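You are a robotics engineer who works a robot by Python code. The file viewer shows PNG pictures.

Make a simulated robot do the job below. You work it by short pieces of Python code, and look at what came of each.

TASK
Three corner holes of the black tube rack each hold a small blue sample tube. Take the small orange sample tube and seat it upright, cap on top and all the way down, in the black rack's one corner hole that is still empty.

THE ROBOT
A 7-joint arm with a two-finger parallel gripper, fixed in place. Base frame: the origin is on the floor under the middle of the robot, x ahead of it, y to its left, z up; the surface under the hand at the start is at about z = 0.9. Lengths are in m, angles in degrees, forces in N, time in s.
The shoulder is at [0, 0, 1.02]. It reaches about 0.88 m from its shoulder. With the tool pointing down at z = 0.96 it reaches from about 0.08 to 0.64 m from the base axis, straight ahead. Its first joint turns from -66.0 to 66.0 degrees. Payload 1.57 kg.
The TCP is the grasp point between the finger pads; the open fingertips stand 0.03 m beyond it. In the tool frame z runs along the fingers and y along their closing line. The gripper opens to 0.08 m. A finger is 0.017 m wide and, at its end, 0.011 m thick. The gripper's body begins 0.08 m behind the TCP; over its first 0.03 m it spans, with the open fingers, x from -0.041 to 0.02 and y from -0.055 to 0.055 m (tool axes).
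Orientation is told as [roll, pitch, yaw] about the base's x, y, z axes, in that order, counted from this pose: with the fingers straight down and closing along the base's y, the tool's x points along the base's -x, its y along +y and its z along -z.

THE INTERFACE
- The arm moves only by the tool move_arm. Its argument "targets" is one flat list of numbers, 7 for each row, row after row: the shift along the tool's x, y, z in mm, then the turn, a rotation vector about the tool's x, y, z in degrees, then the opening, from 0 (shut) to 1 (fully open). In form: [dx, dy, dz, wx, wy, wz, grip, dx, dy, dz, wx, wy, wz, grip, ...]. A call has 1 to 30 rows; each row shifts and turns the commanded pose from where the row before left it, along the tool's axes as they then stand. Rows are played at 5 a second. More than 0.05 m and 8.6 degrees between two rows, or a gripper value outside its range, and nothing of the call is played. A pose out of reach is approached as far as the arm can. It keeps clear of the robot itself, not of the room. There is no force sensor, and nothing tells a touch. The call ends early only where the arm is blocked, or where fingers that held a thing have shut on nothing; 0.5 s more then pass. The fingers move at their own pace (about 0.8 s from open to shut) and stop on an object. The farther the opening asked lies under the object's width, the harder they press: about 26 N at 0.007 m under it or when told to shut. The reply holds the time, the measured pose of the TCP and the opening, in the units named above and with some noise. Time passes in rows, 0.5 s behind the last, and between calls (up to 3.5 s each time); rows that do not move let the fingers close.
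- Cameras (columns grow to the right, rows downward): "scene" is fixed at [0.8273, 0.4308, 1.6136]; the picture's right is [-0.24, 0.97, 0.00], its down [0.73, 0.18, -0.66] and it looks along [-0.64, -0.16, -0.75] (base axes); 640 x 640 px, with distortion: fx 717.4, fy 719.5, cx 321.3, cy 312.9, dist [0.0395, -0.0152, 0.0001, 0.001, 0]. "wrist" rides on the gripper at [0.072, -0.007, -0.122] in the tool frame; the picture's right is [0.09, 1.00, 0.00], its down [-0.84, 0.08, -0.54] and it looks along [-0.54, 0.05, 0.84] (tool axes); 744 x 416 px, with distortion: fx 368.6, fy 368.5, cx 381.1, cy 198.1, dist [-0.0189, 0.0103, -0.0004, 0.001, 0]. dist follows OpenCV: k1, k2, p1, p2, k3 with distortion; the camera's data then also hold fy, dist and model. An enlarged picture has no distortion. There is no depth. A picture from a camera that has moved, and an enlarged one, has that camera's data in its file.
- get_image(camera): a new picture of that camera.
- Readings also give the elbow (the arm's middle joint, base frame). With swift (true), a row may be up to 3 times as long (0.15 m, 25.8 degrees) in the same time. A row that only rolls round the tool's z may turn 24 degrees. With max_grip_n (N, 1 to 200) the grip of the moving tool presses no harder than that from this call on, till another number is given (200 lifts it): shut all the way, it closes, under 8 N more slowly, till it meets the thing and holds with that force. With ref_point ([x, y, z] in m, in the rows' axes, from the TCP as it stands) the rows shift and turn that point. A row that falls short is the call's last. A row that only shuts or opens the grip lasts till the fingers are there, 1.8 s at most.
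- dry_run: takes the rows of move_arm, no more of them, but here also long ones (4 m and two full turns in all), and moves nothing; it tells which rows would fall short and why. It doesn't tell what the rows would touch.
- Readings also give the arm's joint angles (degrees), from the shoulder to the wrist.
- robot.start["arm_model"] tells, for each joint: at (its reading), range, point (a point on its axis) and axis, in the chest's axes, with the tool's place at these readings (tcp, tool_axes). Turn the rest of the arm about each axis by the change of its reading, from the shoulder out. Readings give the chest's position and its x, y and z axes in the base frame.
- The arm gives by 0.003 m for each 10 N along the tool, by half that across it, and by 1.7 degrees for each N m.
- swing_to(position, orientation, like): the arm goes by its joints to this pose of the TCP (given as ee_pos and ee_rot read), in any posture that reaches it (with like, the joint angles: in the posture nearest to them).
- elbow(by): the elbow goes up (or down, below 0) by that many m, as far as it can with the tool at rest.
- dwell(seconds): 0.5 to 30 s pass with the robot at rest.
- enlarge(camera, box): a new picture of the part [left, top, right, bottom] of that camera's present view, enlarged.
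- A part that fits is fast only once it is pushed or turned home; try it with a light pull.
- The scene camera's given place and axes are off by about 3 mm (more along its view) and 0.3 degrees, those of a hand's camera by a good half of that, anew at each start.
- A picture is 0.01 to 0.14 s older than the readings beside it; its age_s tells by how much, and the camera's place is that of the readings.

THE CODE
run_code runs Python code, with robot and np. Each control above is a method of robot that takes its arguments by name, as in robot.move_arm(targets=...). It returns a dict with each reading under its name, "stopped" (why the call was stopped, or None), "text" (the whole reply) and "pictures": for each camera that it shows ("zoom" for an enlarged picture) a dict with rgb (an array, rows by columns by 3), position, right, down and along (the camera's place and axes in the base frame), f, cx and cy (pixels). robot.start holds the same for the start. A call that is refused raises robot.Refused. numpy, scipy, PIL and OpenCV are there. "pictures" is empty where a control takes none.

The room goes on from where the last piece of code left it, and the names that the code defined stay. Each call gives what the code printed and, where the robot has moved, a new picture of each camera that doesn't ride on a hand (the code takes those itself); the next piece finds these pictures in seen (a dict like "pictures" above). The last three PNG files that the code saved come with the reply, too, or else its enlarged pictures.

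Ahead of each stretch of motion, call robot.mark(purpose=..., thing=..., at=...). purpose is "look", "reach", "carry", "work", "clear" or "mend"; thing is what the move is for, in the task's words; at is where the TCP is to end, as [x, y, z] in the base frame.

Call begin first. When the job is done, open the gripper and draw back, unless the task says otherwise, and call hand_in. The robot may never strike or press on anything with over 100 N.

Request:
begin()

```text
The code runs in /workdir/runs/start0.
t: 0.0
ee_pos: [0.2405, 0.3037, 1.1883]
ee_rot: [0.0, 0.0, -0.1]
opening: 0.0801
joint angles: [-51.6, 10.2, 1.3, 77.9, 0.0, 90.6, 51.6]
elbow: [0.0606, 0.0755, 1.3782]
chest position: [0.0009, -0.0008, 1.0194]
chest axes: [[1.0, 0.0, 0.0], [0.0, 1.0, 0.0], [0.0, 0.0, 1.0]]
at 0 s; pictures: scene
```

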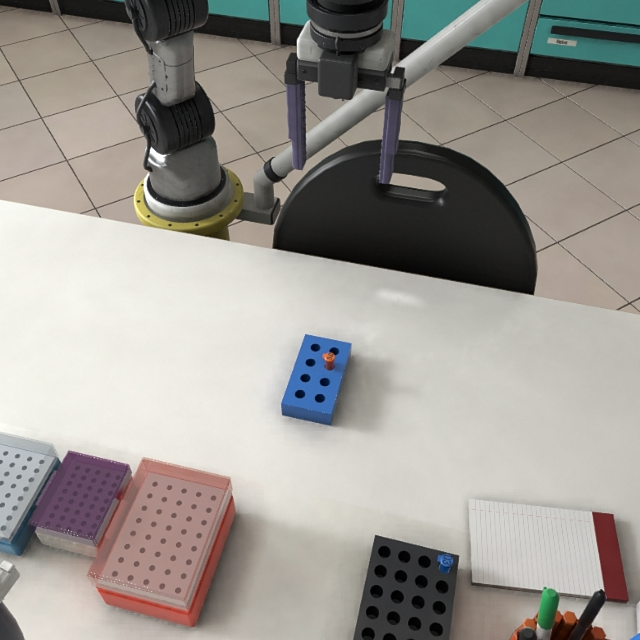

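```python
from PIL import Image
print({k:v for k,v in robot.start.items() if k not in('pictures',)})
def sv(p,n,s=1):
    im=Image.fromarray(np.asarray(p['rgb']).astype('uint8'))
    if s!=1: im=im.resize((int(im.width*s),int(im.height*s)),Image.LANCZOS)
    im.save(n)
def meta(p): return {k:v for k,v in p.items() if k!='rgb'}
z1=robot.enlarge(camera='scene',box=[265,320,375,430])['pictures']['zoom']; sv(z1,'a.png'); print(meta(z1))
z2=robot.enlarge(camera='scene',box=[345,520,465,640])['pictures']['zoom']; sv(z2,'b.png'); print(meta(z2))
w0=robot.get_image(camera='wrist')['pictures']['wrist']; sv(w0,'c.png',1.5); print(meta(w0))
```

```text
{'stopped': None, 'text': 't: 0.0\nee_pos: [0.2405, 0.3037, 1.1883]\nee_rot: [0.0, 0.0, -0.1]\nopening: 0.0801\njoint angles: [-51.6, 10.2, 1.3, 77.9, 0.0, 90.6, 51.6]\nelbow: [0.0606, 0.0755, 1.3782]\nchest position: [0.0009, -0.0008, 1.0194]\nchest axes: [[1.0, 0.0, 0.0], [0.0, 1.0, 0.0], [0.0, 0.0, 1.0]]', 't': 0.0, 'ee_pos': [0.2405, 0.3037, 1.1883], 'ee_rot': [0.0, 0.0, -0.1], 'opening': 0.0801, 'joint angles': [-51.6, 10.2, 1.3, 77.9, 0.0, 90.6, 51.6], 'elbow': [0.0606, 0.0755, 1.3782], 'chest position': [0.0009, -0.0008, 1.0194], 'chest axes': [[1.0, 0.0, 0.0], [0.0, 1.0, 0.0], [0.0, 0.0, 1.0]], 'arm_model': {'at': [-51.56, 10.25, 1.31, 77.86, 0.0, 90.59, 51.56], 'range': [[-64.0, 64.0], [-84.0, 118.0], [-26.0, 95.0], [2.0, 147.0], [-164.0, 164.0], [-115.0, 115.0], [-172.0, 172.0]], 'point': [[0.0, 0.0, -0.118], [0.0, 0.0, 0.0], [0.0204, 0.0258, 0.1819], [0.0609, 0.0768, 0.3572], [0.1185, 0.1493, 0.3868], [0.2412, 0.304, 0.3888], [0.2412, 0.304, 0.3228]], 'axis': [[0.0, 0.0, -1.0], [-0.7833, 0.6216, 0.0], [-0.7833, 0.6216, 0.0], [-0.7833, 0.6216, 0.0], [0.6216, 0.7833, 0.0102], [-0.7833, 0.6216, -0.0001], [0.0, -0.0001, -1.0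]], 'slides': [False, False, False, False, False, False, False], 'tcp': [0.2412, 0.304, 0.1678], 'tool_axes': [[-1.0, -0.0001, 0.0], [-0.0001, 1.0, -0.0001], [0.0, -0.0001, -1.0]]}}
{'position': array([0.8273, 0.4308, 1.6136]), 'right': array([-0.2422,  0.9702,  0.    ]), 'down': array([ 0.7307,  0.1824, -0.6579]), 'along': array([-0.6383, -0.1593, -0.7531]), 'f': 4173.4, 'cx': 327.5, 'cy': -40.0, 'age_s': 0.043}
{'position': array([0.8273, 0.4308, 1.6136]), 'right': array([-0.2422,  0.9702,  0.    ]), 'down': array([ 0.7307,  0.1824, -0.6579]), 'along': array([-0.6383, -0.1593, -0.7531]), 'f': 3842.2, 'cx': -125.3, 'cy': -1097.1, 'age_s': 0.043}
{'position': array([0.1703, 0.298 , 1.3087]), 'right': array([-9.250e-02,  9.957e-01,  6.000e-04]), 'down': array([0.8366, 0.0774, 0.5423]), 'along': array([ 0.5399,  0.0506, -0.8402]), 'f': 368.6, 'cx': 381.1, 'cy': 198.1, 'fy': 368.5, 'dist': array([-0.0189,  0.0103, -0.0004,  0.001 ,  0.    ]), 'model': 'radial', 'age_s': 0.02}
at 0 s; pictures: a.png, b.png, c.png
```

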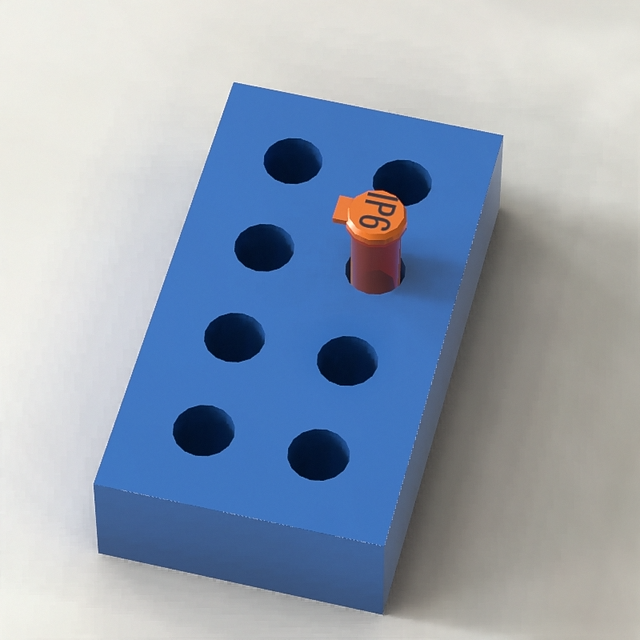

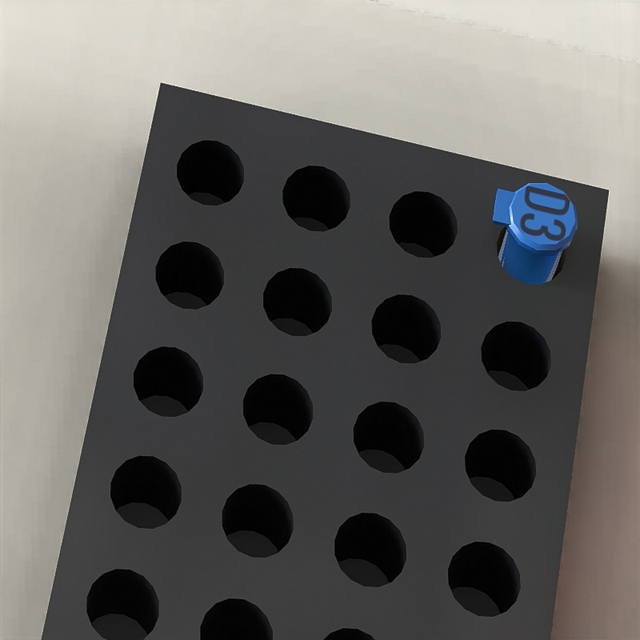

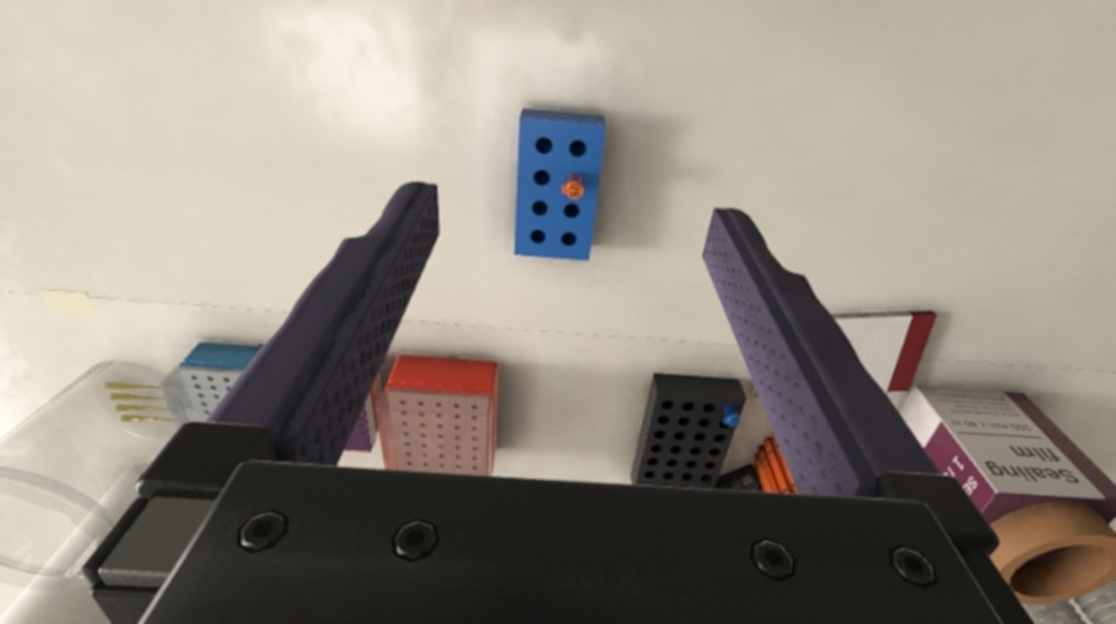

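```python
z3=robot.enlarge(camera='wrist',box=[310,60,440,190])['pictures']['zoom']; sv(z3,'a.png'); print(meta(z3), z3['rgb'].shape)
z4=robot.enlarge(camera='wrist',box=[405,230,545,340])['pictures']['zoom']; sv(z4,'b.png'); print(meta(z4), z4['rgb'].shape)
```

```text
{'position': array([0.1703, 0.298 , 1.3087]), 'right': array([-9.250e-02,  9.957e-01,  6.000e-04]), 'down': array([0.8366, 0.0774, 0.5423]), 'along': array([ 0.5399,  0.0506, -0.8402]), 'f': 1177.8, 'cx': 391.8, 'cy': 442.7, 'age_s': 0.02} (417, 744, 3)
{'position': array([0.1703, 0.298 , 1.3087]), 'right': array([-9.250e-02,  9.957e-01,  6.000e-04]), 'down': array([0.8366, 0.0774, 0.5423]), 'along': array([ 0.5399,  0.0506, -0.8402]), 'f': 1387.1, 'cx': 17.4, 'cy': -120.0, 'age_s': 0.02} (417, 744, 3)
at 0 s; pictures: a.png, b.png
```

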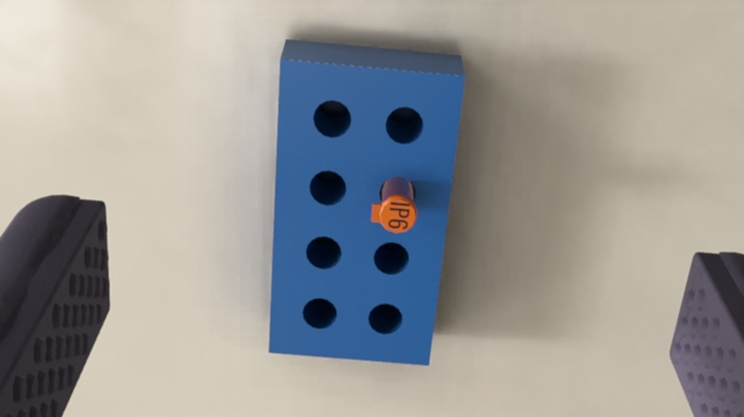

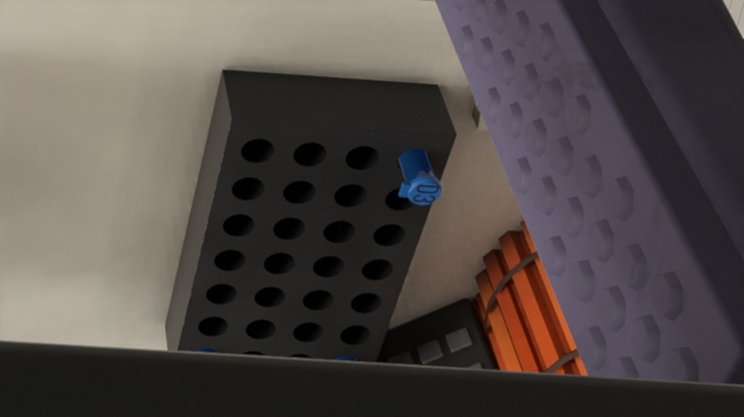

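```python
import cv2
def ray(p,u,v):
    if 'dist' in p and p.get('dist') is not None:
        K=np.array([[p['f'],0,p['cx']],[0,p['fy'],p['cy']],[0,0,1]])
        x,y=cv2.undistortPoints(np.array([[[u,v]]],float),K,np.array(p['dist'],float))[0,0]
    else: x=(u-p['cx'])/p['f']; y=(v-p['cy'])/p['f']
    d=np.array(p['along'])+x*np.array(p['right'])+y*np.array(p['down'])
    return np.array(p['position']),d/np.linalg.norm(d)
def tri(obs):
    A=np.zeros((3,3));b=np.zeros(3);R=[]
    for p,(u,v) in obs:
        o,d=ray(p,u,v);M=np.eye(3)-np.outer(d,d);A+=M;b+=M@o;R.append((M,o))
    X=np.linalg.solve(A,b)
    return X,[np.linalg.norm(M@(X-o)) for M,o in R]
def onz(p,u,v,z):
    o,d=ray(p,u,v);return o+d*(z-o[2])/d[2]
def proj(p,X):
    r=np.array(X)-p['position'];z=r@p['along']
    return np.array([p['cx']+p['f']*(r@p['right'])/z,p['cy']+p['f']*(r@p['down'])/z])
np.set_printoptions(precision=4,suppress=True)
B={'h00':((293,160),(332,118)),'h01':((402,182),(404,125)),'h10':((264,247),(327.5,187)),'h11':((375.5,270),(397.5,193)),'h20':((234.5,337),(323.5,252.5)),'h21':((347.5,360.5),(391,258)),'h30':((204,430),(319.5,313)),'h31':((319,454.5),(385.5,319)),
'cap':((378,214),(398,216)),'cTL':((234,83),(281,59)),'cTR':((503,135),(465,76)),'cBL':((94,484),(269,352)),'cBR':((386,546),(429,365))}
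for k,(a,b) in B.items(): print(k,*tri([(z1,a),(z3,b)]))
K={'k00':((210,172),(257,150.5)),'k01':((316,198),(309.5,154)),'k02':((423,224),(361.5,157.5)),'k10':((189.5,275),(247.5,188.5)),'k13':((516,355.5),(401,199)),'k20':((168,381),(238.5,225)),'k23':((500,465.5),(389,235)),'k30':((145.5,491.5),(229.5,260)),'k33':((484,579),(377.5,269.5)),'cap':((544,212),(424,191)),'cTL':((161,83),(232,123)),'cTR':((609,190),(456,133))}
for k,(a,b) in K.items(): print(k,*tri([(z2,a),(z4,b)]))
```

```text
h00 [0.2942 0.2899 0.9179] [np.float64(0.00030396522913340735), np.float64(0.00030396522913341673)]
h01 [0.2944 0.3139 0.9179] [np.float64(9.057757220079549e-05), np.float64(9.057757220083318e-05)]
h10 [0.3183 0.2899 0.9182] [np.float64(0.00025061027852960494), np.float64(0.00025061027852947744)]
h11 [0.3184 0.314  0.9181] [np.float64(5.8344156699156705e-05), np.float64(5.834415669928447e-05)]
h20 [0.3426 0.29   0.9188] [np.float64(0.00022441791421212712), np.float64(0.0002244179142121777)]
h21 [0.3426 0.314  0.9187] [np.float64(5.628166440972318e-05), np.float64(5.628166440952833e-05)]
h30 [0.3665 0.29   0.9191] [np.float64(0.0002244076927390556), np.float64(0.00022440769273903167)]
h31 [0.3667 0.3141 0.9192] [np.float64(7.576255122809501e-06), np.float64(7.576255122791869e-06)]
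cap [0.3188 0.3143 0.9378] [np.float64(0.0002268057711209615), np.float64(0.00022680577112095646)]
cTL [0.2764 0.2721 0.9175] [np.float64(0.0003886870078576626), np.float64(0.00038868700785762967)]
cTR [0.2764 0.3321 0.9176] [np.float64(0.00014999125468568986), np.float64(0.00014999125468568425)]
cBL [0.3845 0.2721 0.9192] [np.float64(0.00024849791202358364), np.float64(0.00024849791202369255)]
cBR [0.3845 0.3322 0.9192] [np.float64(2.1779387042655998e-05), np.float64(2.177938704265743e-05)]
k00 [0.5301 0.4215 0.9243] [np.float64(0.0009330027807108688), np.float64(0.0009330027807110216)]
k01 [0.5301 0.4415 0.9242] [np.float64(0.0010747691027511383), np.float64(0.0010747691027511279)]
k02 [0.5301 0.4614 0.9242] [np.float64(0.0011550686938245703), np.float64(0.0011550686938243673)]
k10 [0.55   0.4215 0.9244] [np.float64(0.0009539274894602628), np.float64(0.0009539274894602903)]
k13 [0.55   0.4813 0.9245] [np.float64(0.0013022430120750127), np.float64(0.0013022430120750185)]
k20 [0.5698 0.4215 0.9246] [np.float64(0.0010176101991589746), np.float64(0.001017610199158796)]
k23 [0.5699 0.4813 0.9245] [np.float64(0.0013927192887847866), np.float64(0.0013927192887846585)]
k30 [0.5897 0.4214 0.9247] [np.float64(0.0010330051966292667), np.float64(0.001033005196629343)]
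k33 [0.5897 0.4813 0.9246] [np.float64(0.0014321257416463245), np.float64(0.0014321257416462182)]
cap [0.5296 0.4814 0.9403] [np.float64(0.0011151274172268542), np.float64(0.0011151274172270193)]
cTL [0.516  0.4093 0.9257] [np.float64(0.0008636626255804781), np.float64(0.000863662625580636)]
cTR [0.5151 0.4939 0.9236] [np.float64(0.0013065406024962824), np.float64(0.0013065406024963134)]
at 0 s; pictures: none, as the robot has not moved
```

```python
from scipy.spatial.transform import Rotation as Rot
R0=np.diag([-1.,1,-1])
def Rof(rpy): return Rot.from_euler('xyz',rpy,degrees=True).as_matrix()@R0
def Rlean(yaw,lean): return Rof([0,-lean,yaw])
print(Rlean(0,20))
def zat(p,uv,xy):
    o,d=ray(p,*uv); t=((np.array(xy)-o[:2])@d[:2])/(d[:2]@d[:2]); return o+t*d
print('table',zat(z1,(99,553),(0.3845,0.2721)),zat(z1,(384,613),(0.3845,0.3322)),zat(z4,(223,70),(0.516,0.4093)),zat(z3,(286,39),(0.2764,0.2721)))
rim=onz(z2,214,140.5,0.9243);print(rim,zat(z2,(207,191),rim[:2]))
p0=np.array(robot.start['ee_pos']);Rs=Rof(robot.start['ee_rot'])
def row(pa,Ra,pb,Rb,g): return list(Ra.T@(pb-pa)*1000)+list(Rot.from_matrix(Ra.T@Rb).as_rotvec(degrees=True))+[g]
for lean in (0,12,16,20):
    Ra=Rlean(90,lean);Rb=Rlean(38.5,lean)
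    pa=np.array([.3186,.314,.936])-Ra[:,2]*.022; pb=np.array([.530,.4215,.938])-Rb[:,2]*.022
    up=np.array([0,0,.05])
    T=row(p0,Rs,pa,Ra,.5)+row(pa,Ra,pa+up,Ra,.5)+row(pa+up,Ra,pb+up,Rb,.5)+row(pb+up,Rb,pb,Rb,.5)
    print(lean,robot.dry_run(targets=T)['text'])
z5=robot.enlarge(camera='scene',box=[275,70,415,210])['pictures']['zoom']; sv(z5,'a.png')
z6=robot.enlarge(camera='wrist',box=[230,100,530,250])['pictures']['zoom']; sv(z6,'b.png',1.5)
z7=robot.enlarge(camera='wrist',box=[350,105,420,145])['pictures']['zoom']; sv(z7,'c.png',1.5)
```

```text
[[-0.9397  0.      0.342 ]
 [ 0.      1.      0.    ]
 [-0.342   0.     -0.9397]]
table [0.3844 0.2723 0.8943] [0.3845 0.332  0.8947] [0.5156 0.4105 0.896 ] [0.2763 0.2715 0.8929]
[0.5242 0.4202 0.9243] [0.5242 0.4204 0.9012]
0 would fall short: row 3, 4 (row 3: the arm is stretched; short by 0.053 m and 12.0 degrees; no clear posture reaches the last pose from here; it does with the tool turned by [19.0, -23.0, 0.0] degrees about the base axes)
12 every row is in reach
16 every row is in reach
20 every row is in reach
at 0 s; pictures: scene, a.png, b.png, c.png
```

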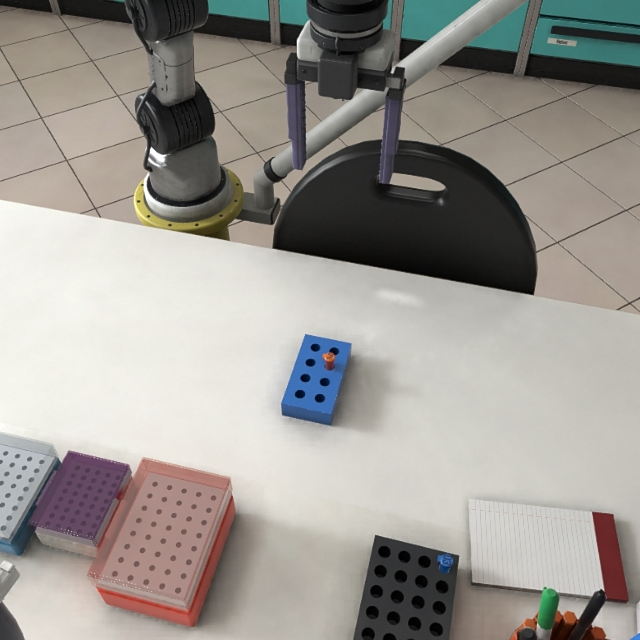

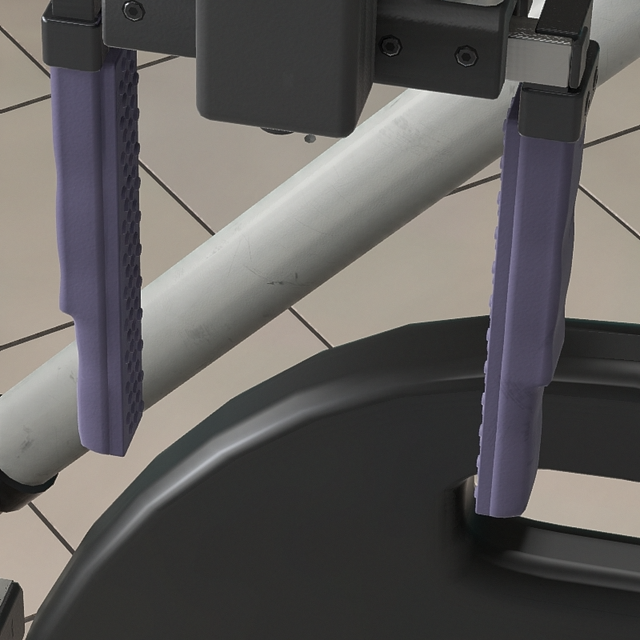

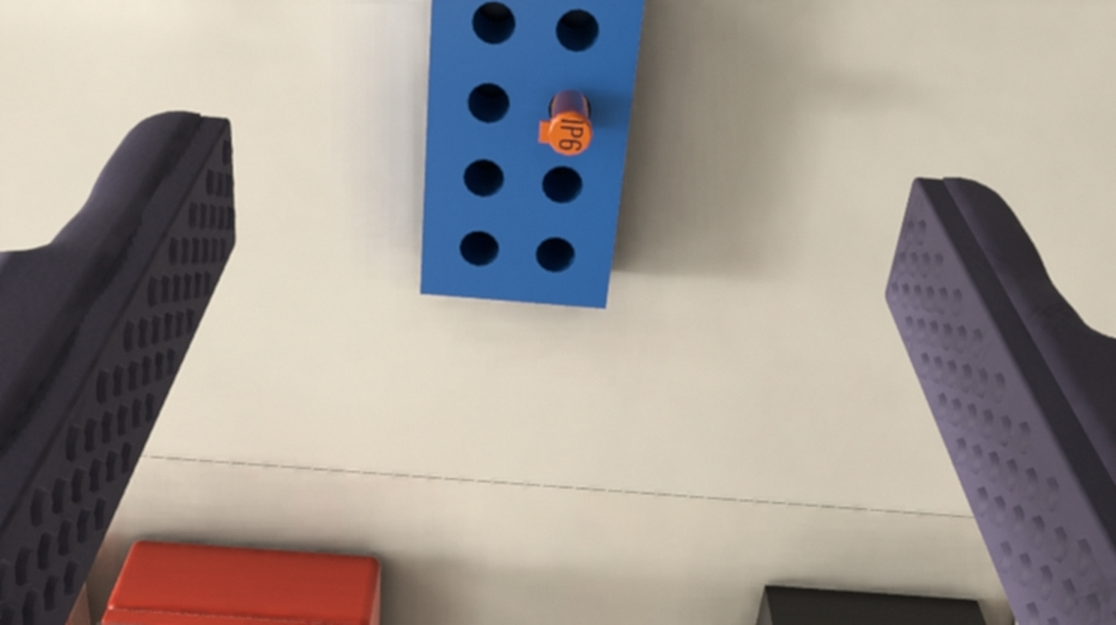

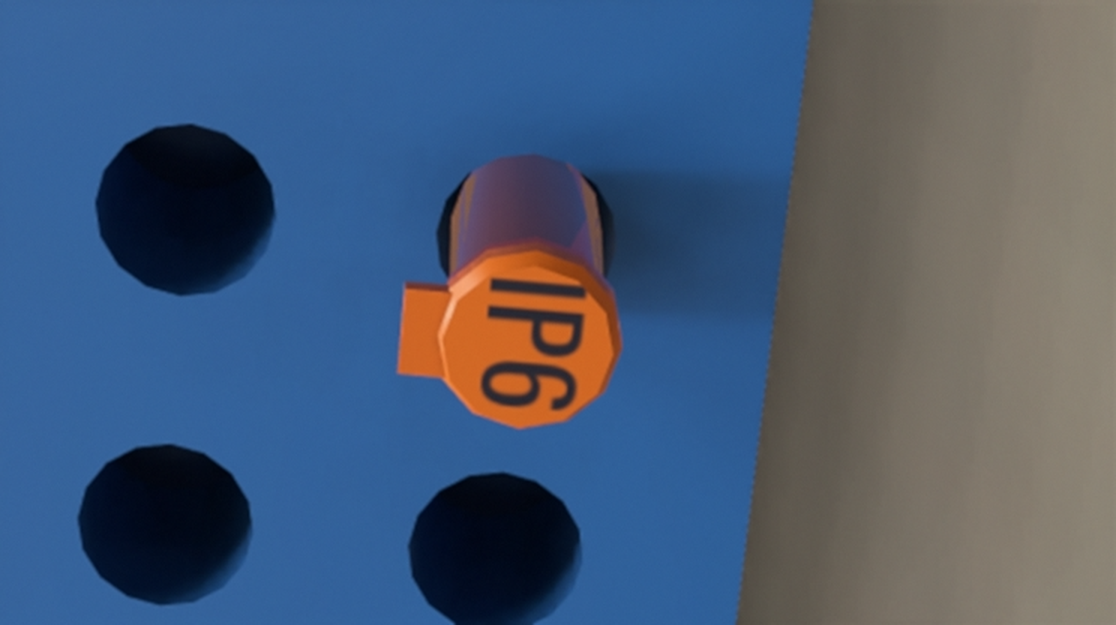

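```python
def totool(X,p=p0,R=Rs): return R.T@(X-p)
for nm,uv,y in (('L+x',(229,119),-.041),('L-x',(235,243),-.041),('R+x',(917,179),.041),('R-x',(885,295),.041)):
    o,d=ray(z6,uv[0]/1.5,uv[1]/1.5);o=totool(o);d=Rs.T@d
    print(nm,o+d*(y-o[1])/d[1], o+d*(.03-o[2])/d[2])
for nm,a,b in (('L-x',(124,456),(235,243)),('L+x',(142,412),(229,119)),('R-x',(476,514),(885,295))):
    X,e=tri([(z5,a),(z6,(b[0]/1.5,b[1]/1.5))]);print(nm,totool(X),e)
print(meta(z7))
for uv in ((438,338),(621,342),(404,283),(398,374),(521,429),(530,250)):
    print(onz(z7,uv[0]/1.5,uv[1]/1.5,.937))
for uv in ((450,245),(603,245)):
    print(onz(z7,uv[0]/1.5,uv[1]/1.5,.920))
```

```text
L+x [ 0.0039 -0.041   0.0406] [ 0.0082 -0.0387  0.03  ]
L-x [-0.0136 -0.041   0.0413] [-0.0077 -0.0386  0.03  ]
R+x [0.0101 0.041  0.0258] [0.0084 0.0424 0.03  ]
R-x [-0.0057  0.041   0.0268] [-0.0074  0.042   0.03  ]
L-x [-0.0108 -0.0385  0.0365] [np.float64(0.0014366349034642082), np.float64(0.0014366349034643105)]
L+x [ 0.0058 -0.0387  0.0365] [np.float64(0.001394269956375195), np.float64(0.0013942699563752386)]
R-x [-0.0111  0.0441  0.0371] [np.float64(0.0002020627607992541), np.float64(0.00020206276079921077)]
{'position': array([0.1703, 0.298 , 1.3087]), 'right': array([-0.0925,  0.9957,  0.0006]), 'down': array([0.8366, 0.0774, 0.5423]), 'along': array([ 0.5399,  0.0506, -0.8402]), 'f': 3828.5, 'cx': 331.7, 'cy': 968.2, 'age_s': 0.02}
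[0.3191 0.3079 0.937 ]
[0.3183 0.3204 0.937 ]
[0.3154 0.3053 0.937 ]
[0.322  0.3054 0.937 ]
[0.3252 0.3142 0.937 ]
[0.3123 0.3136 0.937 ]
[0.3189 0.3086 0.92  ]
[0.3179 0.3194 0.92  ]
at 0 s; pictures: none, as the robot has not moved
```

```python
for i in range(3):
    r=robot.get_image(camera='wrist'); print(r['text'].replace('\n',' | '), r['pictures']['wrist']['position'])
cmd_p=np.array([0.2412,0.304,1.1878]); cmd_R=Rof([0,0,0]); cmd_g=1.0
def rows_from(poses):
    T=[];p,R=cmd_p,cmd_R
    for pb,Rb,g in poses:
        T+=row(p,R,pb,Rb,float(g));p,R=pb,Rb
    return [float(x) for x in T]
def play(poses,**kw):
    global cmd_p,cmd_R,cmd_g
    r=robot.move_arm(targets=rows_from(poses),**kw)
    cmd_p,cmd_R,cmd_g=poses[-1]
    print(r['text']);print('stopped',r['stopped'],'cmd',cmd_p,Rot.from_matrix(cmd_R@R0).as_euler('xyz',degrees=True))
    return r
def ease(s): return s*s*(3-2*s)
def line(pb,Rb,g,n):
    rv=Rot.from_matrix(cmd_R.T@Rb).as_rotvec()
    return [(cmd_p+(pb-cmd_p)*ease(s),cmd_R@Rot.from_rotvec(rv*ease(s)).as_matrix(),cmd_g+(g-cmd_g)*ease(s)) for s in np.arange(1,n+1)/n]
Rg=Rlean(75,16)
pre=np.array([.3165,.3125,.941+.035])-Rg[:,2]*.022
P=line(pre,Rg,.45,15)
print(pre,robot.dry_run(targets=rows_from(P))['text'])
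```

```text
taken [0.1703 0.298  1.3087]
taken [0.1703 0.298  1.3087]
taken [0.1703 0.298  1.3087]
[0.3149 0.3066 0.9971] every row is in reach
at 0 s; pictures: scene
```

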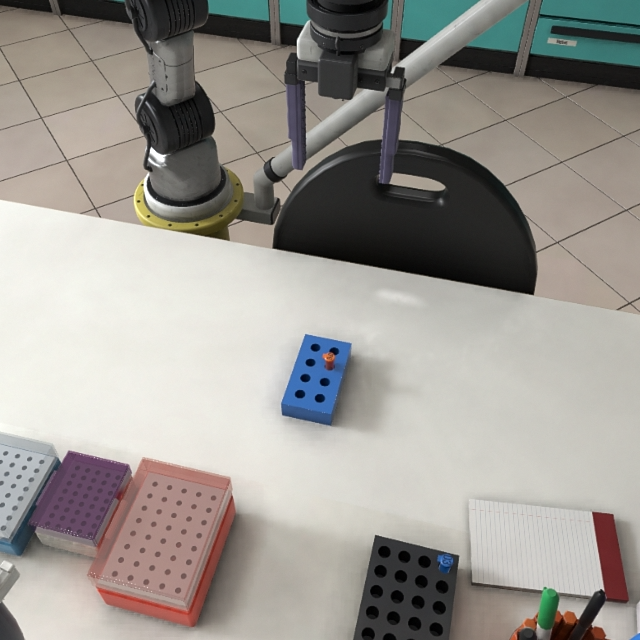

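```python
z4b=robot.enlarge(camera='wrist',box=[420,250,500,322])['pictures']['zoom']
pre=np.array([.3190,.3125,.941+.035])-Rg[:,2]*.022
robot.mark(purpose='reach',thing='small orange sample tube',at=[float(x) for x in pre-[0,0,.035]])
r1=play(line(pre,Rg,.45,15))
w1=robot.get_image(camera='wrist')['pictures']['wrist']; sv(w1,'a.png',1.5); print(meta(w1))
s1=robot.enlarge(camera='scene',box=[260,290,400,430])['pictures']['zoom']; sv(s1,'b.png')
```

```text
t: 3.5
ee_pos: [0.3183, 0.3054, 0.9974]
ee_rot: [-0.2, -16.0, 74.8]
opening: 0.0347
joint angles: [-39.4, 8.0, 19.4, 97.9, 13.5, 42.3, -44.4]
elbow: [0.1048, 0.0859, 1.3521]
joints allow a turn about the tool's z of: [210.0, -120.0]
chest position: [0.0009, -0.0008, 1.0194]
chest axes: [[1.0, 0.0, 0.0], [0.0, 1.0, 0.0], [0.0, 0.0, 1.0]]
stopped None cmd [0.3174 0.3066 0.9971] [  0. -16.  75.]
{'position': array([0.2971, 0.2056, 1.0942]), 'right': array([-0.984 ,  0.1764, -0.0263]), 'down': array([0.0969, 0.6527, 0.7514]), 'along': array([ 0.1497,  0.7369, -0.6593]), 'f': 368.6, 'cx': 381.1, 'cy': 198.1, 'fy': 368.5, 'dist': array([-0.0189,  0.0103, -0.0004,  0.001 ,  0.    ]), 'model': 'radial', 'age_s': 0.03}
at 4 s; pictures: scene, a.png, b.png
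```

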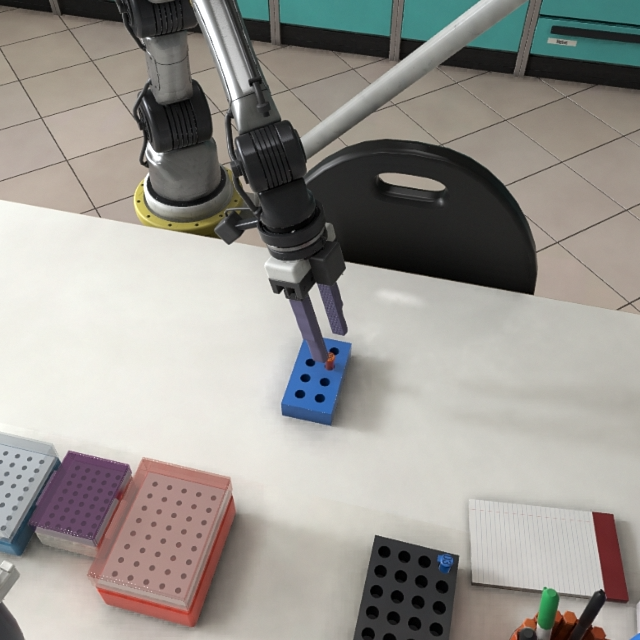

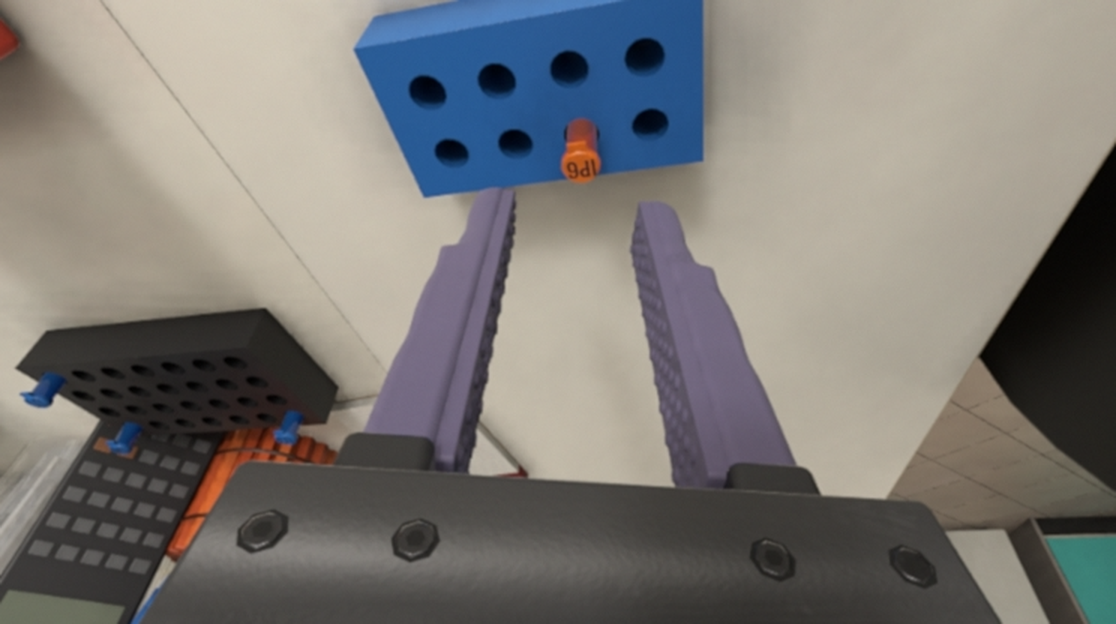

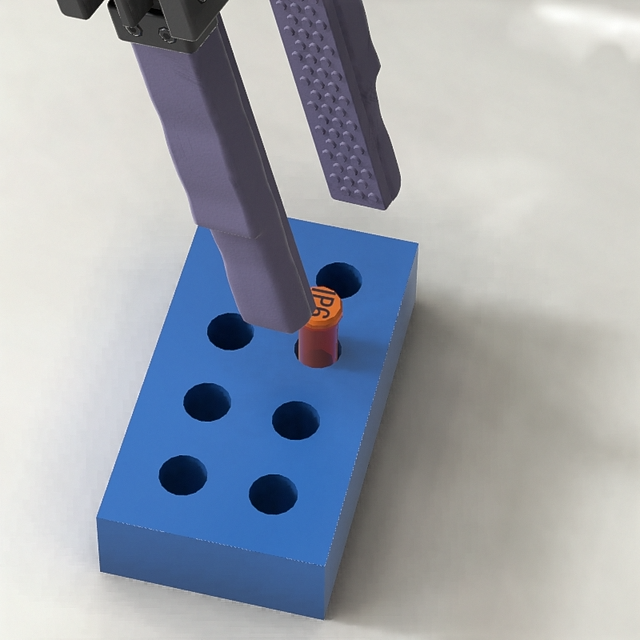

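```python
w1a=robot.enlarge(camera='wrist',box=[225,5,495,155])['pictures']['zoom']; sv(w1a,'a.png',1.5)
w1b=robot.enlarge(camera='wrist',box=[290,72,480,178])['pictures']['zoom']; sv(w1b,'b.png',1.5)
w1c=robot.enlarge(camera='wrist',box=[5,190,235,318])['pictures']['zoom']
im=np.clip((w1c['rgb']/255.)**.6*255,0,255); sv({'rgb':im},'c.png',1.5)
```

```text
at 4 s; pictures: a.png, b.png, c.png
```

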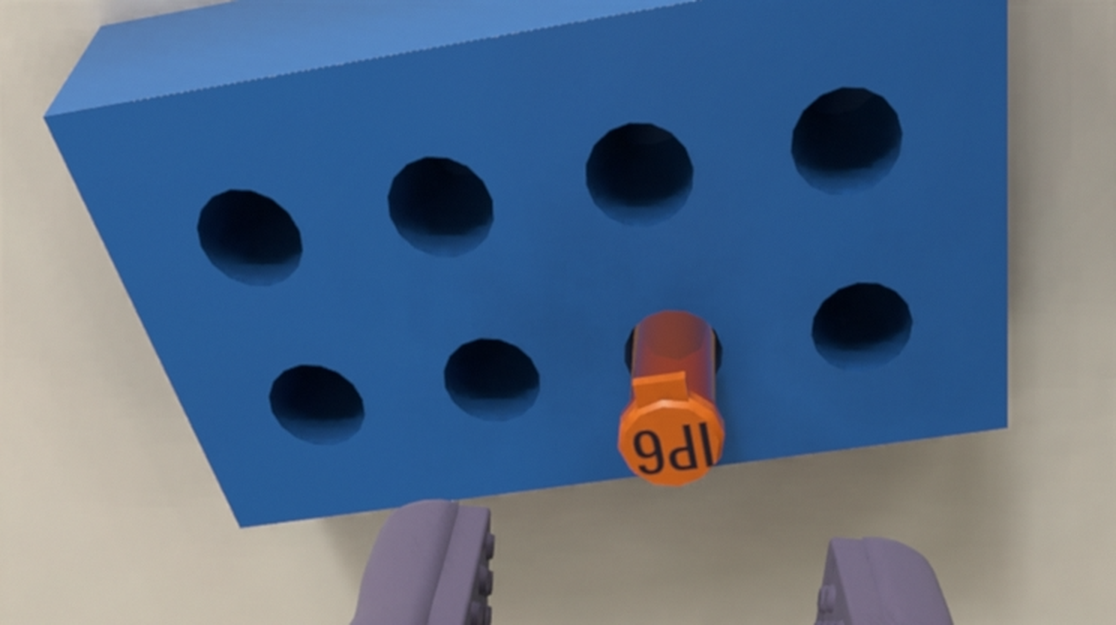

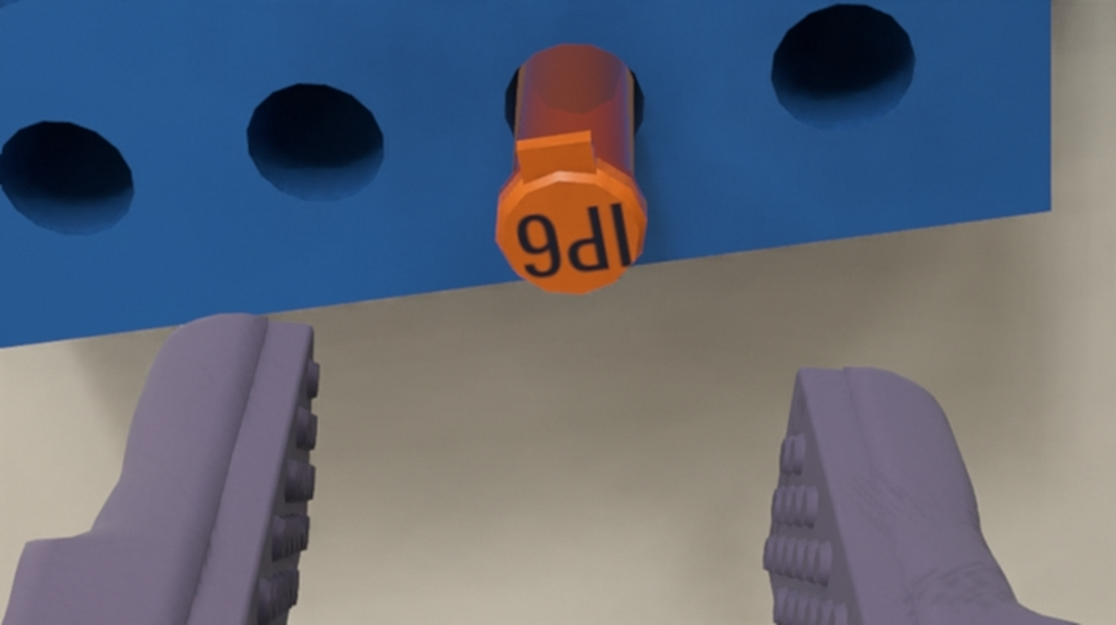

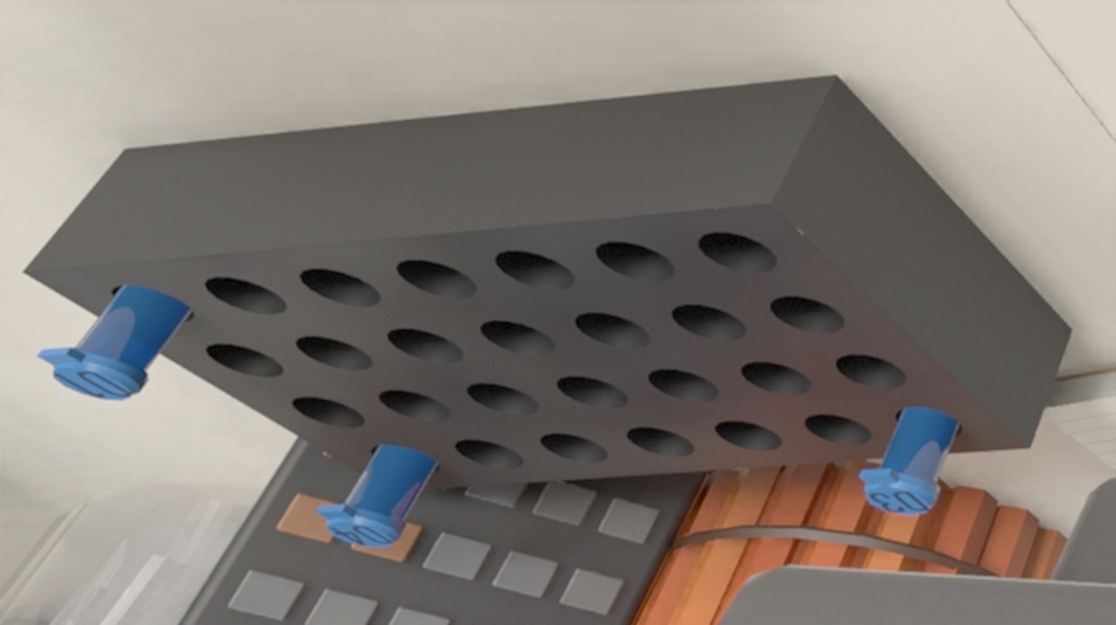

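```python
from scipy.optimize import least_squares
def axes(p): 
    M=np.array([p['right'],p['down'],p['along']]).T
    U,_,V=np.linalg.svd(M);return U@V
stops=[(np.array([0.2412,0.304,1.1878]),Rof([0,0,0]),.0801),((cmd_p+np.array(r1['ee_pos']))/2,Rof([-.1,-16,74.9]),.0350)]
for w,(p,R,_) in zip((w0,w1),stops): print(R.T@(w['position']-p),Rot.from_matrix(R.T@axes(w)).as_euler('xyz',degrees=True))
Cw=np.array([.072,-.007,-.122]);Aw=stops[0][1].T@axes(w0);Cs=z1['position'];As=axes(z1)
OBS=[] # (pic, cam, stop, name, uv, sigma)
def add(p,cam,st,d,s=1.,sig=1.):
    for k,uv in d.items(): OBS.append((p,cam,st,k,(np.array(uv)+.5)/s-.5,sig))
add(z1,'s',0,{('b'+k if k[0]=='c' else k):v[0] for k,v in B.items()});add(z3,'w',0,{('b'+k if k[0]=='c' else k):v[1] for k,v in B.items()})
add(z2,'s',0,{('K'+k if k[0]=='c' else k):v[0] for k,v in K.items()});add(z4,'w',0,{('K'+k if k[0]=='c' else k):v[1] for k,v in K.items() if k not in('cTL','k13')})
add(z1,'s',0,{'bfBL':(99,553),'bfBR':(384,613)})
add(w1a,'w',1,{'h00':(846.5,140.5),'h10':(639.5,174),'h20':(441,206.5),'h30':(250,237.5),'h01':(862,326),'h21':(492,379.5),'h31':(317,404.5),'bcBL':(44,117),'bcBR':(240,527),'bcTR':(1008,427),'bfBL':(102,25),'bcap':(671,445)},1.5)
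add(w1c,'w',1,{'k00':(737,252.5),'k01':(807,314.5),'k02':(871,371),'k10':(635,261.5),'k20':(535,270.5),'k30':(436,279),'k50':(246,296),'k13':(837.5,429.5),'k23':(748,436),'k53':(489,454),'KcTL':(773,204),'KfTL':(835,75),'KcTR':(1031,446),'KfTR':(1071,329),'Kcap':(899,499)},1.5)
add(z6,'w',0,{'fL+':(229,119),'fL-':(235,243),'fR+':(917,179),'fR-':(885,295)},1.5)
add(z5,'s',0,{'fL-':(124,456),'fL+':(142,412),'fR-':(476,514)},1,1.5)
add(w1b,'w',1,{'fL+':(313,325),'fR+':(798,368)},1.5)
add(s1,'s',1,{'fR+':(333,200),'fR-':(386,210)},1,1.5)
names=dict(bx=.2945,by=.29,bz=.922,ba=0,bp=.024,bm=.018,kx=.53,ky=.4215,kz=.928,ka=0,kp=.02,kmx=.015,kmy=.0125,tz=.898,cx=.3188,cy=.3143,cz=.941,ux=.53,uy=.4814,uz=.944,fw=.008,fo=.0008,fz=.03)
def point(k,q,tool,op):
    def rk(x,y,a,dx,dy,z): return np.array([x+dx*np.cos(a)-dy*np.sin(a),y+dx*np.sin(a)+dy*np.cos(a),z])
    if k=='bcap': return np.array([q['cx'],q['cy'],q['cz']])
    if k=='Kcap': return np.array([q['ux'],q['uy'],q['uz']])
    if k[0]=='h': return rk(q['bx'],q['by'],q['ba'],int(k[1])*q['bp'],int(k[2])*q['bp'],q['bz'])
    if k[0]=='k': return rk(q['kx'],q['ky'],q['ka'],int(k[1])*q['kp'],int(k[2])*q['kp'],q['kz'])
    if k[0]=='b': return rk(q['bx'],q['by'],q['ba'],-q['bm'] if k[2]=='T' else 3*q['bp']+q['bm'],-q['bm'] if k[3]=='L' else q['bp']+q['bm'],q['bz'] if k[1]=='c' else q['tz'])
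    if k[0]=='K': return rk(q['kx'],q['ky'],q['ka'],-q['kmx'] if k[2]=='T' else 6*q['kp']+q['kmx'],-q['kmy'] if k[3]=='L' else 3*q['kp']+q['kmy'],q['kz'] if k[1]=='c' else q['tz'])
    if k[0]=='f': return tool[0]+tool[1]@np.array([q['fw']*(1 if k[2]=='+' else -1),(op/2+q['fo'])*(1 if k[1]=='R' else -1),q['fz']])
def rv(v): return Rot.from_rotvec(v).as_matrix()
def unpack(x):
    n=len(names);q=dict(zip(names,x[:n]));d=x[n:]
    S=(Cs+d[0:3],rv(d[3:6])@As);W=(Cw+d[6:9],rv(d[9:12])@Aw)
    T=[(p+d[12+7*i:15+7*i],rv(d[15+7*i:18+7*i])@R,o+d[18+7*i]) for i,(p,R,o) in enumerate(stops)]
    return q,d,S,W,T
def campic(p,cam,st,S,W,T):
    C,A=S if cam=='s' else (T[st][0]+T[st][1]@W[0],T[st][1]@W[1])
    return dict(p,position=C,right=A[:,0],down=A[:,1],along=A[:,2])
def res(x):
    q,d,S,W,T=unpack(x);r=[]
    for p,cam,st,k,uv,sig in OBS:
        r+=list((proj(campic(p,cam,st,S,W,T),point(k,q,T[st],T[st][2]))-uv)/sig)
    dg=np.pi/180
    sg=[.003]*3+[.3*dg]*3+[.0017]*3+[.2*dg]*3+([.0007]*3+[.15*dg]*3+[.0005])*len(stops)
    return np.array(r+list(d/np.array(sg))+[(q['fz']-.03)/.0006])
def BA():
    global q,S,W,TT,sol
    x0=np.array(list(names.values())+[0]*(12+7*len(stops)))
    sol=least_squares(res,x0,x_scale=1e-3,loss='soft_l1',f_scale=2)
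    q,d,S,W,TT=unpack(sol.x);sd=np.sqrt(np.diag(np.linalg.inv(sol.jac.T@sol.jac)))
    print({k:(round(float(v),4),round(float(s),4)) for (k,v),s in zip(q.items(),sd)});print(d[:12].reshape(-1,6));print(d[12:].reshape(-1,7))
    e=sol.fun[:2*len(OBS)].reshape(-1,2);print('rms',np.sqrt((e**2).mean()),[(o[1],o[2],o[3],ee.round(1)) for o,ee in zip(OBS,e) if np.abs(ee).max()>2])
BA()
cap=point('bcap',q,0,0);print('hole',point('h11',q,0,0),'cap',cap,'cap-tcp',cap-TT[1][0],'tool',TT[1][1].T@(cap-TT[1][0]))
```

```text
[ 0.0709 -0.006  -0.1209] [-32.8395   0.0328  84.6933]
[ 0.0717 -0.0063 -0.1214] [-32.8064   0.0099  84.8388]
{'bx': (0.2937, 0.0006), 'by': (0.2879, 0.0006), 'bz': (0.9253, 0.001), 'ba': (0.0019, 0.0024), 'bp': (0.0238, 0.0001), 'bm': (0.0178, 0.0001), 'kx': (0.5279, 0.001), 'ky': (0.4193, 0.0009), 'kz': (0.9286, 0.001), 'ka': (0.0013, 0.0025), 'kp': (0.0199, 0.0001), 'kmx': (0.0149, 0.0001), 'kmy': (0.0123, 0.0001), 'tz': (0.9008, 0.001), 'cx': (0.3176, 0.0006), 'cy': (0.3121, 0.0006), 'cz': (0.9444, 0.0009), 'ux': (0.5274, 0.0011), 'uy': (0.4789, 0.001), 'uz': (0.9447, 0.001), 'fw': (0.0081, 0.0001), 'fo': (0.0007, 0.0002), 'fz': (0.03, 0.0006)}
[[ 0.0011  0.0003  0.0039 -0.0002  0.0047  0.005 ]
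 [-0.0014 -0.0003  0.0003  0.0005 -0.0013  0.0009]]
[[ 0.0006  0.0002 -0.0004 -0.0015 -0.0001  0.0003 -0.    ]
 [-0.0007 -0.0002  0.0002  0.0002  0.0011 -0.0013  0.    ]]
rms 0.4589058105193431 []
hole [0.3175 0.3118 0.9253] cap [0.3176 0.3121 0.9444] cap-tcp [ 0.0004  0.0063 -0.0531] tool [0.0087 0.0012 0.0527]
at 4 s; pictures: none, as the robot has not moved
```

```python
pg=cmd_p+(cap-TT[1][0])-[0,0,.0015]-Rg[:,2]*.0215
robot.mark(purpose='reach',thing='small orange sample tube',at=[float(x) for x in pg])
P=line(pg,Rg,.28,6)+[(pg,Rg,.28),(pg,Rg,0.)]
r2=play(P,max_grip_n=14)
w2b=robot.enlarge(camera='wrist',box=[290,92,480,198])['pictures']['zoom']; sv(w2b,'a.png',1.5)
w2a=robot.enlarge(camera='wrist',box=[195,15,515,194])['pictures']['zoom']; sv(w2a,'b.png',1.5)
s2=robot.enlarge(camera='scene',box=[265,320,375,430])['pictures']['zoom']; sv(s2,'c.png')
```

```text
t: 6.4
ee_pos: [0.3166, 0.3069, 0.9641]
ee_rot: [-0.1, -15.9, 75.3]
opening: 0.0104
joint angles: [-39.6, 9.4, 22.3, 99.2, 15.2, 37.0, -46.8]
elbow: [0.1161, 0.0963, 1.3438]
joints allow a turn about the tool's z of: [220.0, -120.0]
chest position: [0.0009, -0.0008, 1.0194]
chest axes: [[1.0, 0.0, 0.0], [0.0, 1.0, 0.0], [0.0, 0.0, 1.0]]
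stopped None cmd [0.3163 0.3072 0.9632] [  0. -16.  75.]
at 6 s; pictures: scene, a.png, b.png, c.png
```

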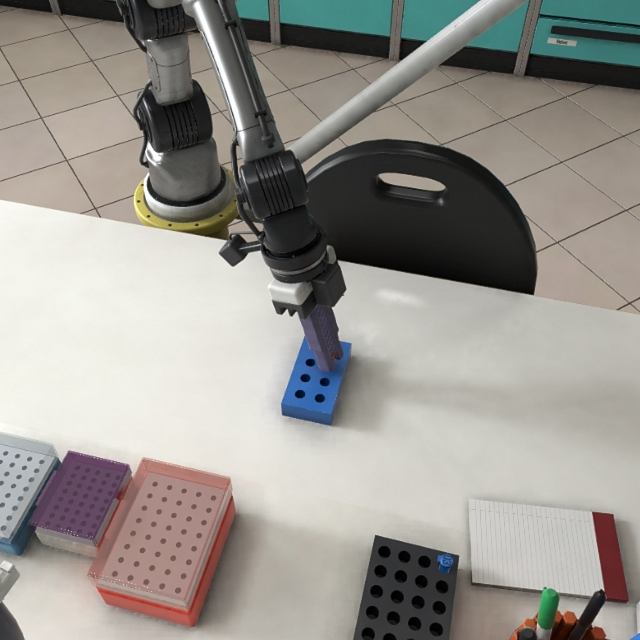

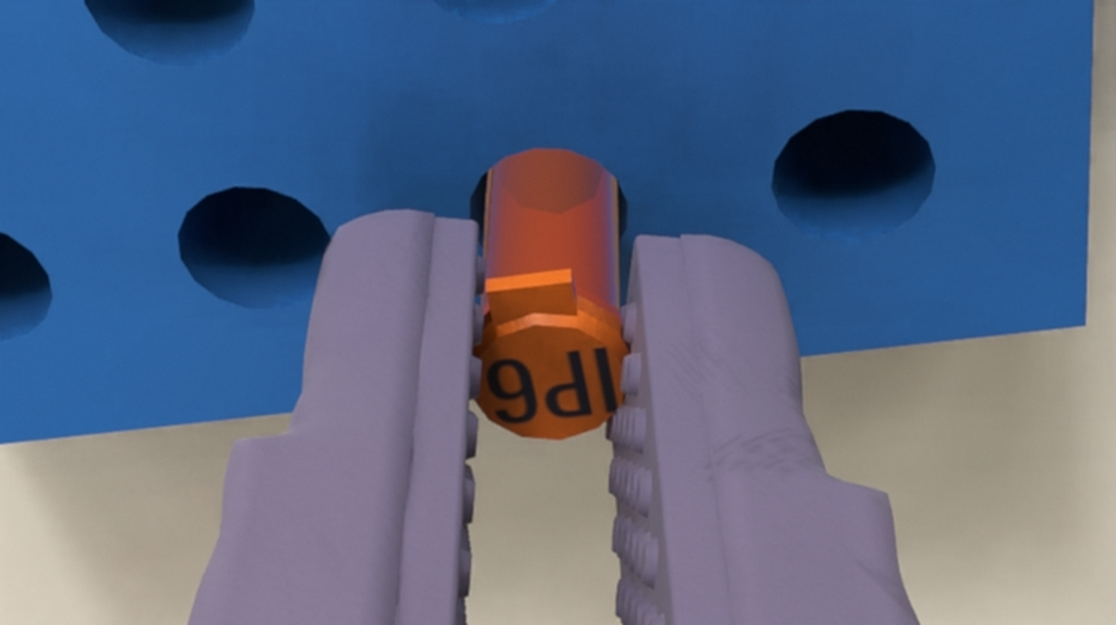

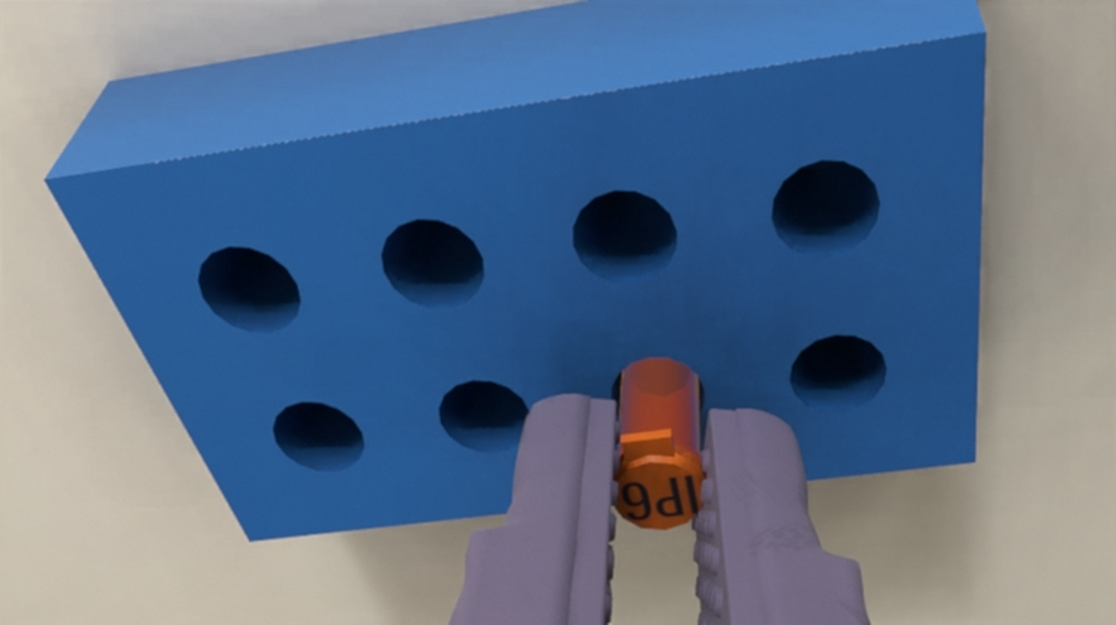

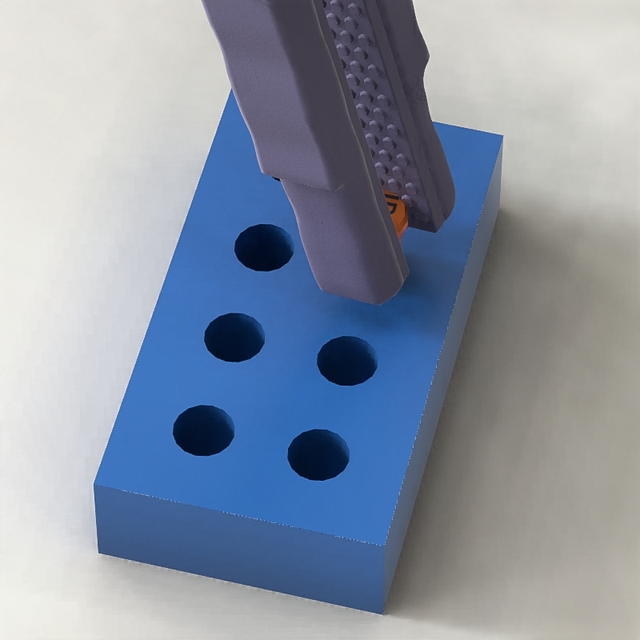

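```python
def addstop(r):
    Rm=Rot.from_matrix([cmd_R,Rof(r['ee_rot'])]).mean().as_matrix()
    stops.append(((cmd_p+np.array(r['ee_pos']))/2,Rm,r['opening']));return len(stops)-1
i=addstop(r2)
add(w2a,'w',i,{'h00':(825.5,206.5),'h10':(624.5,235.5),'h20':(433,263),'h30':(249.5,289.5),'h01':(838.5,371.5),'h31':(318.5,436.5),'bcBL':(45,179),'bcBR':(251,541),'bcTR':(975,461),'bcTL':(986,32),'bfBL':(110,81)},1.5)
add(w2b,'w',i,{'fL+':(477,221),'fR+':(636,236)},1.5)
Rk=Rlean(15,16)
capT=Rg.T@(cap-(TT[1][0]+pg-pre))   # cap top in the tool frame
hole=point('k00',q,0,0)
ph=np.array([hole[0],hole[1],.981])-Rk@capT
P=[];n=21;pa=cmd_p.copy()
for k in range(1,n+1):
    s=ease(np.clip((k-5)/(n-5.5),0,1)); z=pa[2]+.058*ease(min(k/8,1))+(ph[2]-pa[2]-.058)*ease(np.clip((k-14)/(n-14),0,1))
    p=pa+(ph-pa)*s;p[2]=z
    P.append((p,Rlean(75-60*s,16),0.))
d=robot.dry_run(targets=rows_from(P))['text'];print(d,ph)
if 'every row' in d:
    robot.mark(purpose='carry',thing='small orange sample tube',at=[float(x) for x in ph-[0,0,.0365]])
    r3=play(P)
    w3b=robot.enlarge(camera='wrist',box=[290,72,480,178])['pictures']['zoom']; sv(w3b,'a.png',1.5)
    w3a=robot.enlarge(camera='wrist',box=[270,45,570,213])['pictures']['zoom']; sv(w3a,'b.png',1.5)
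    s3=robot.enlarge(camera='scene',box=[345,490,465,610])['pictures']['zoom']; sv(s3,'c.png',1.5)
```

```text
every row is in reach [0.5222 0.4178 1.0002]
t: 11.1
ee_pos: [0.5221, 0.4169, 0.9998]
ee_rot: [-0.1, -16.1, 15.0]
opening: 0.01
joint angles: [-41.0, 55.1, 0.3, 39.3, -7.5, 70.8, 27.6]
elbow: [0.2435, 0.2104, 1.2074]
joints allow a turn about the tool's z of: [140.0, -200.0]
chest position: [0.0009, -0.0008, 1.0194]
chest axes: [[1.0, 0.0, 0.0], [0.0, 1.0, 0.0], [0.0, 0.0, 1.0]]
stopped None cmd [0.5222 0.4178 1.0002] [  0. -16.  15.]
at 11 s; pictures: scene, a.png, b.png, c.png
```

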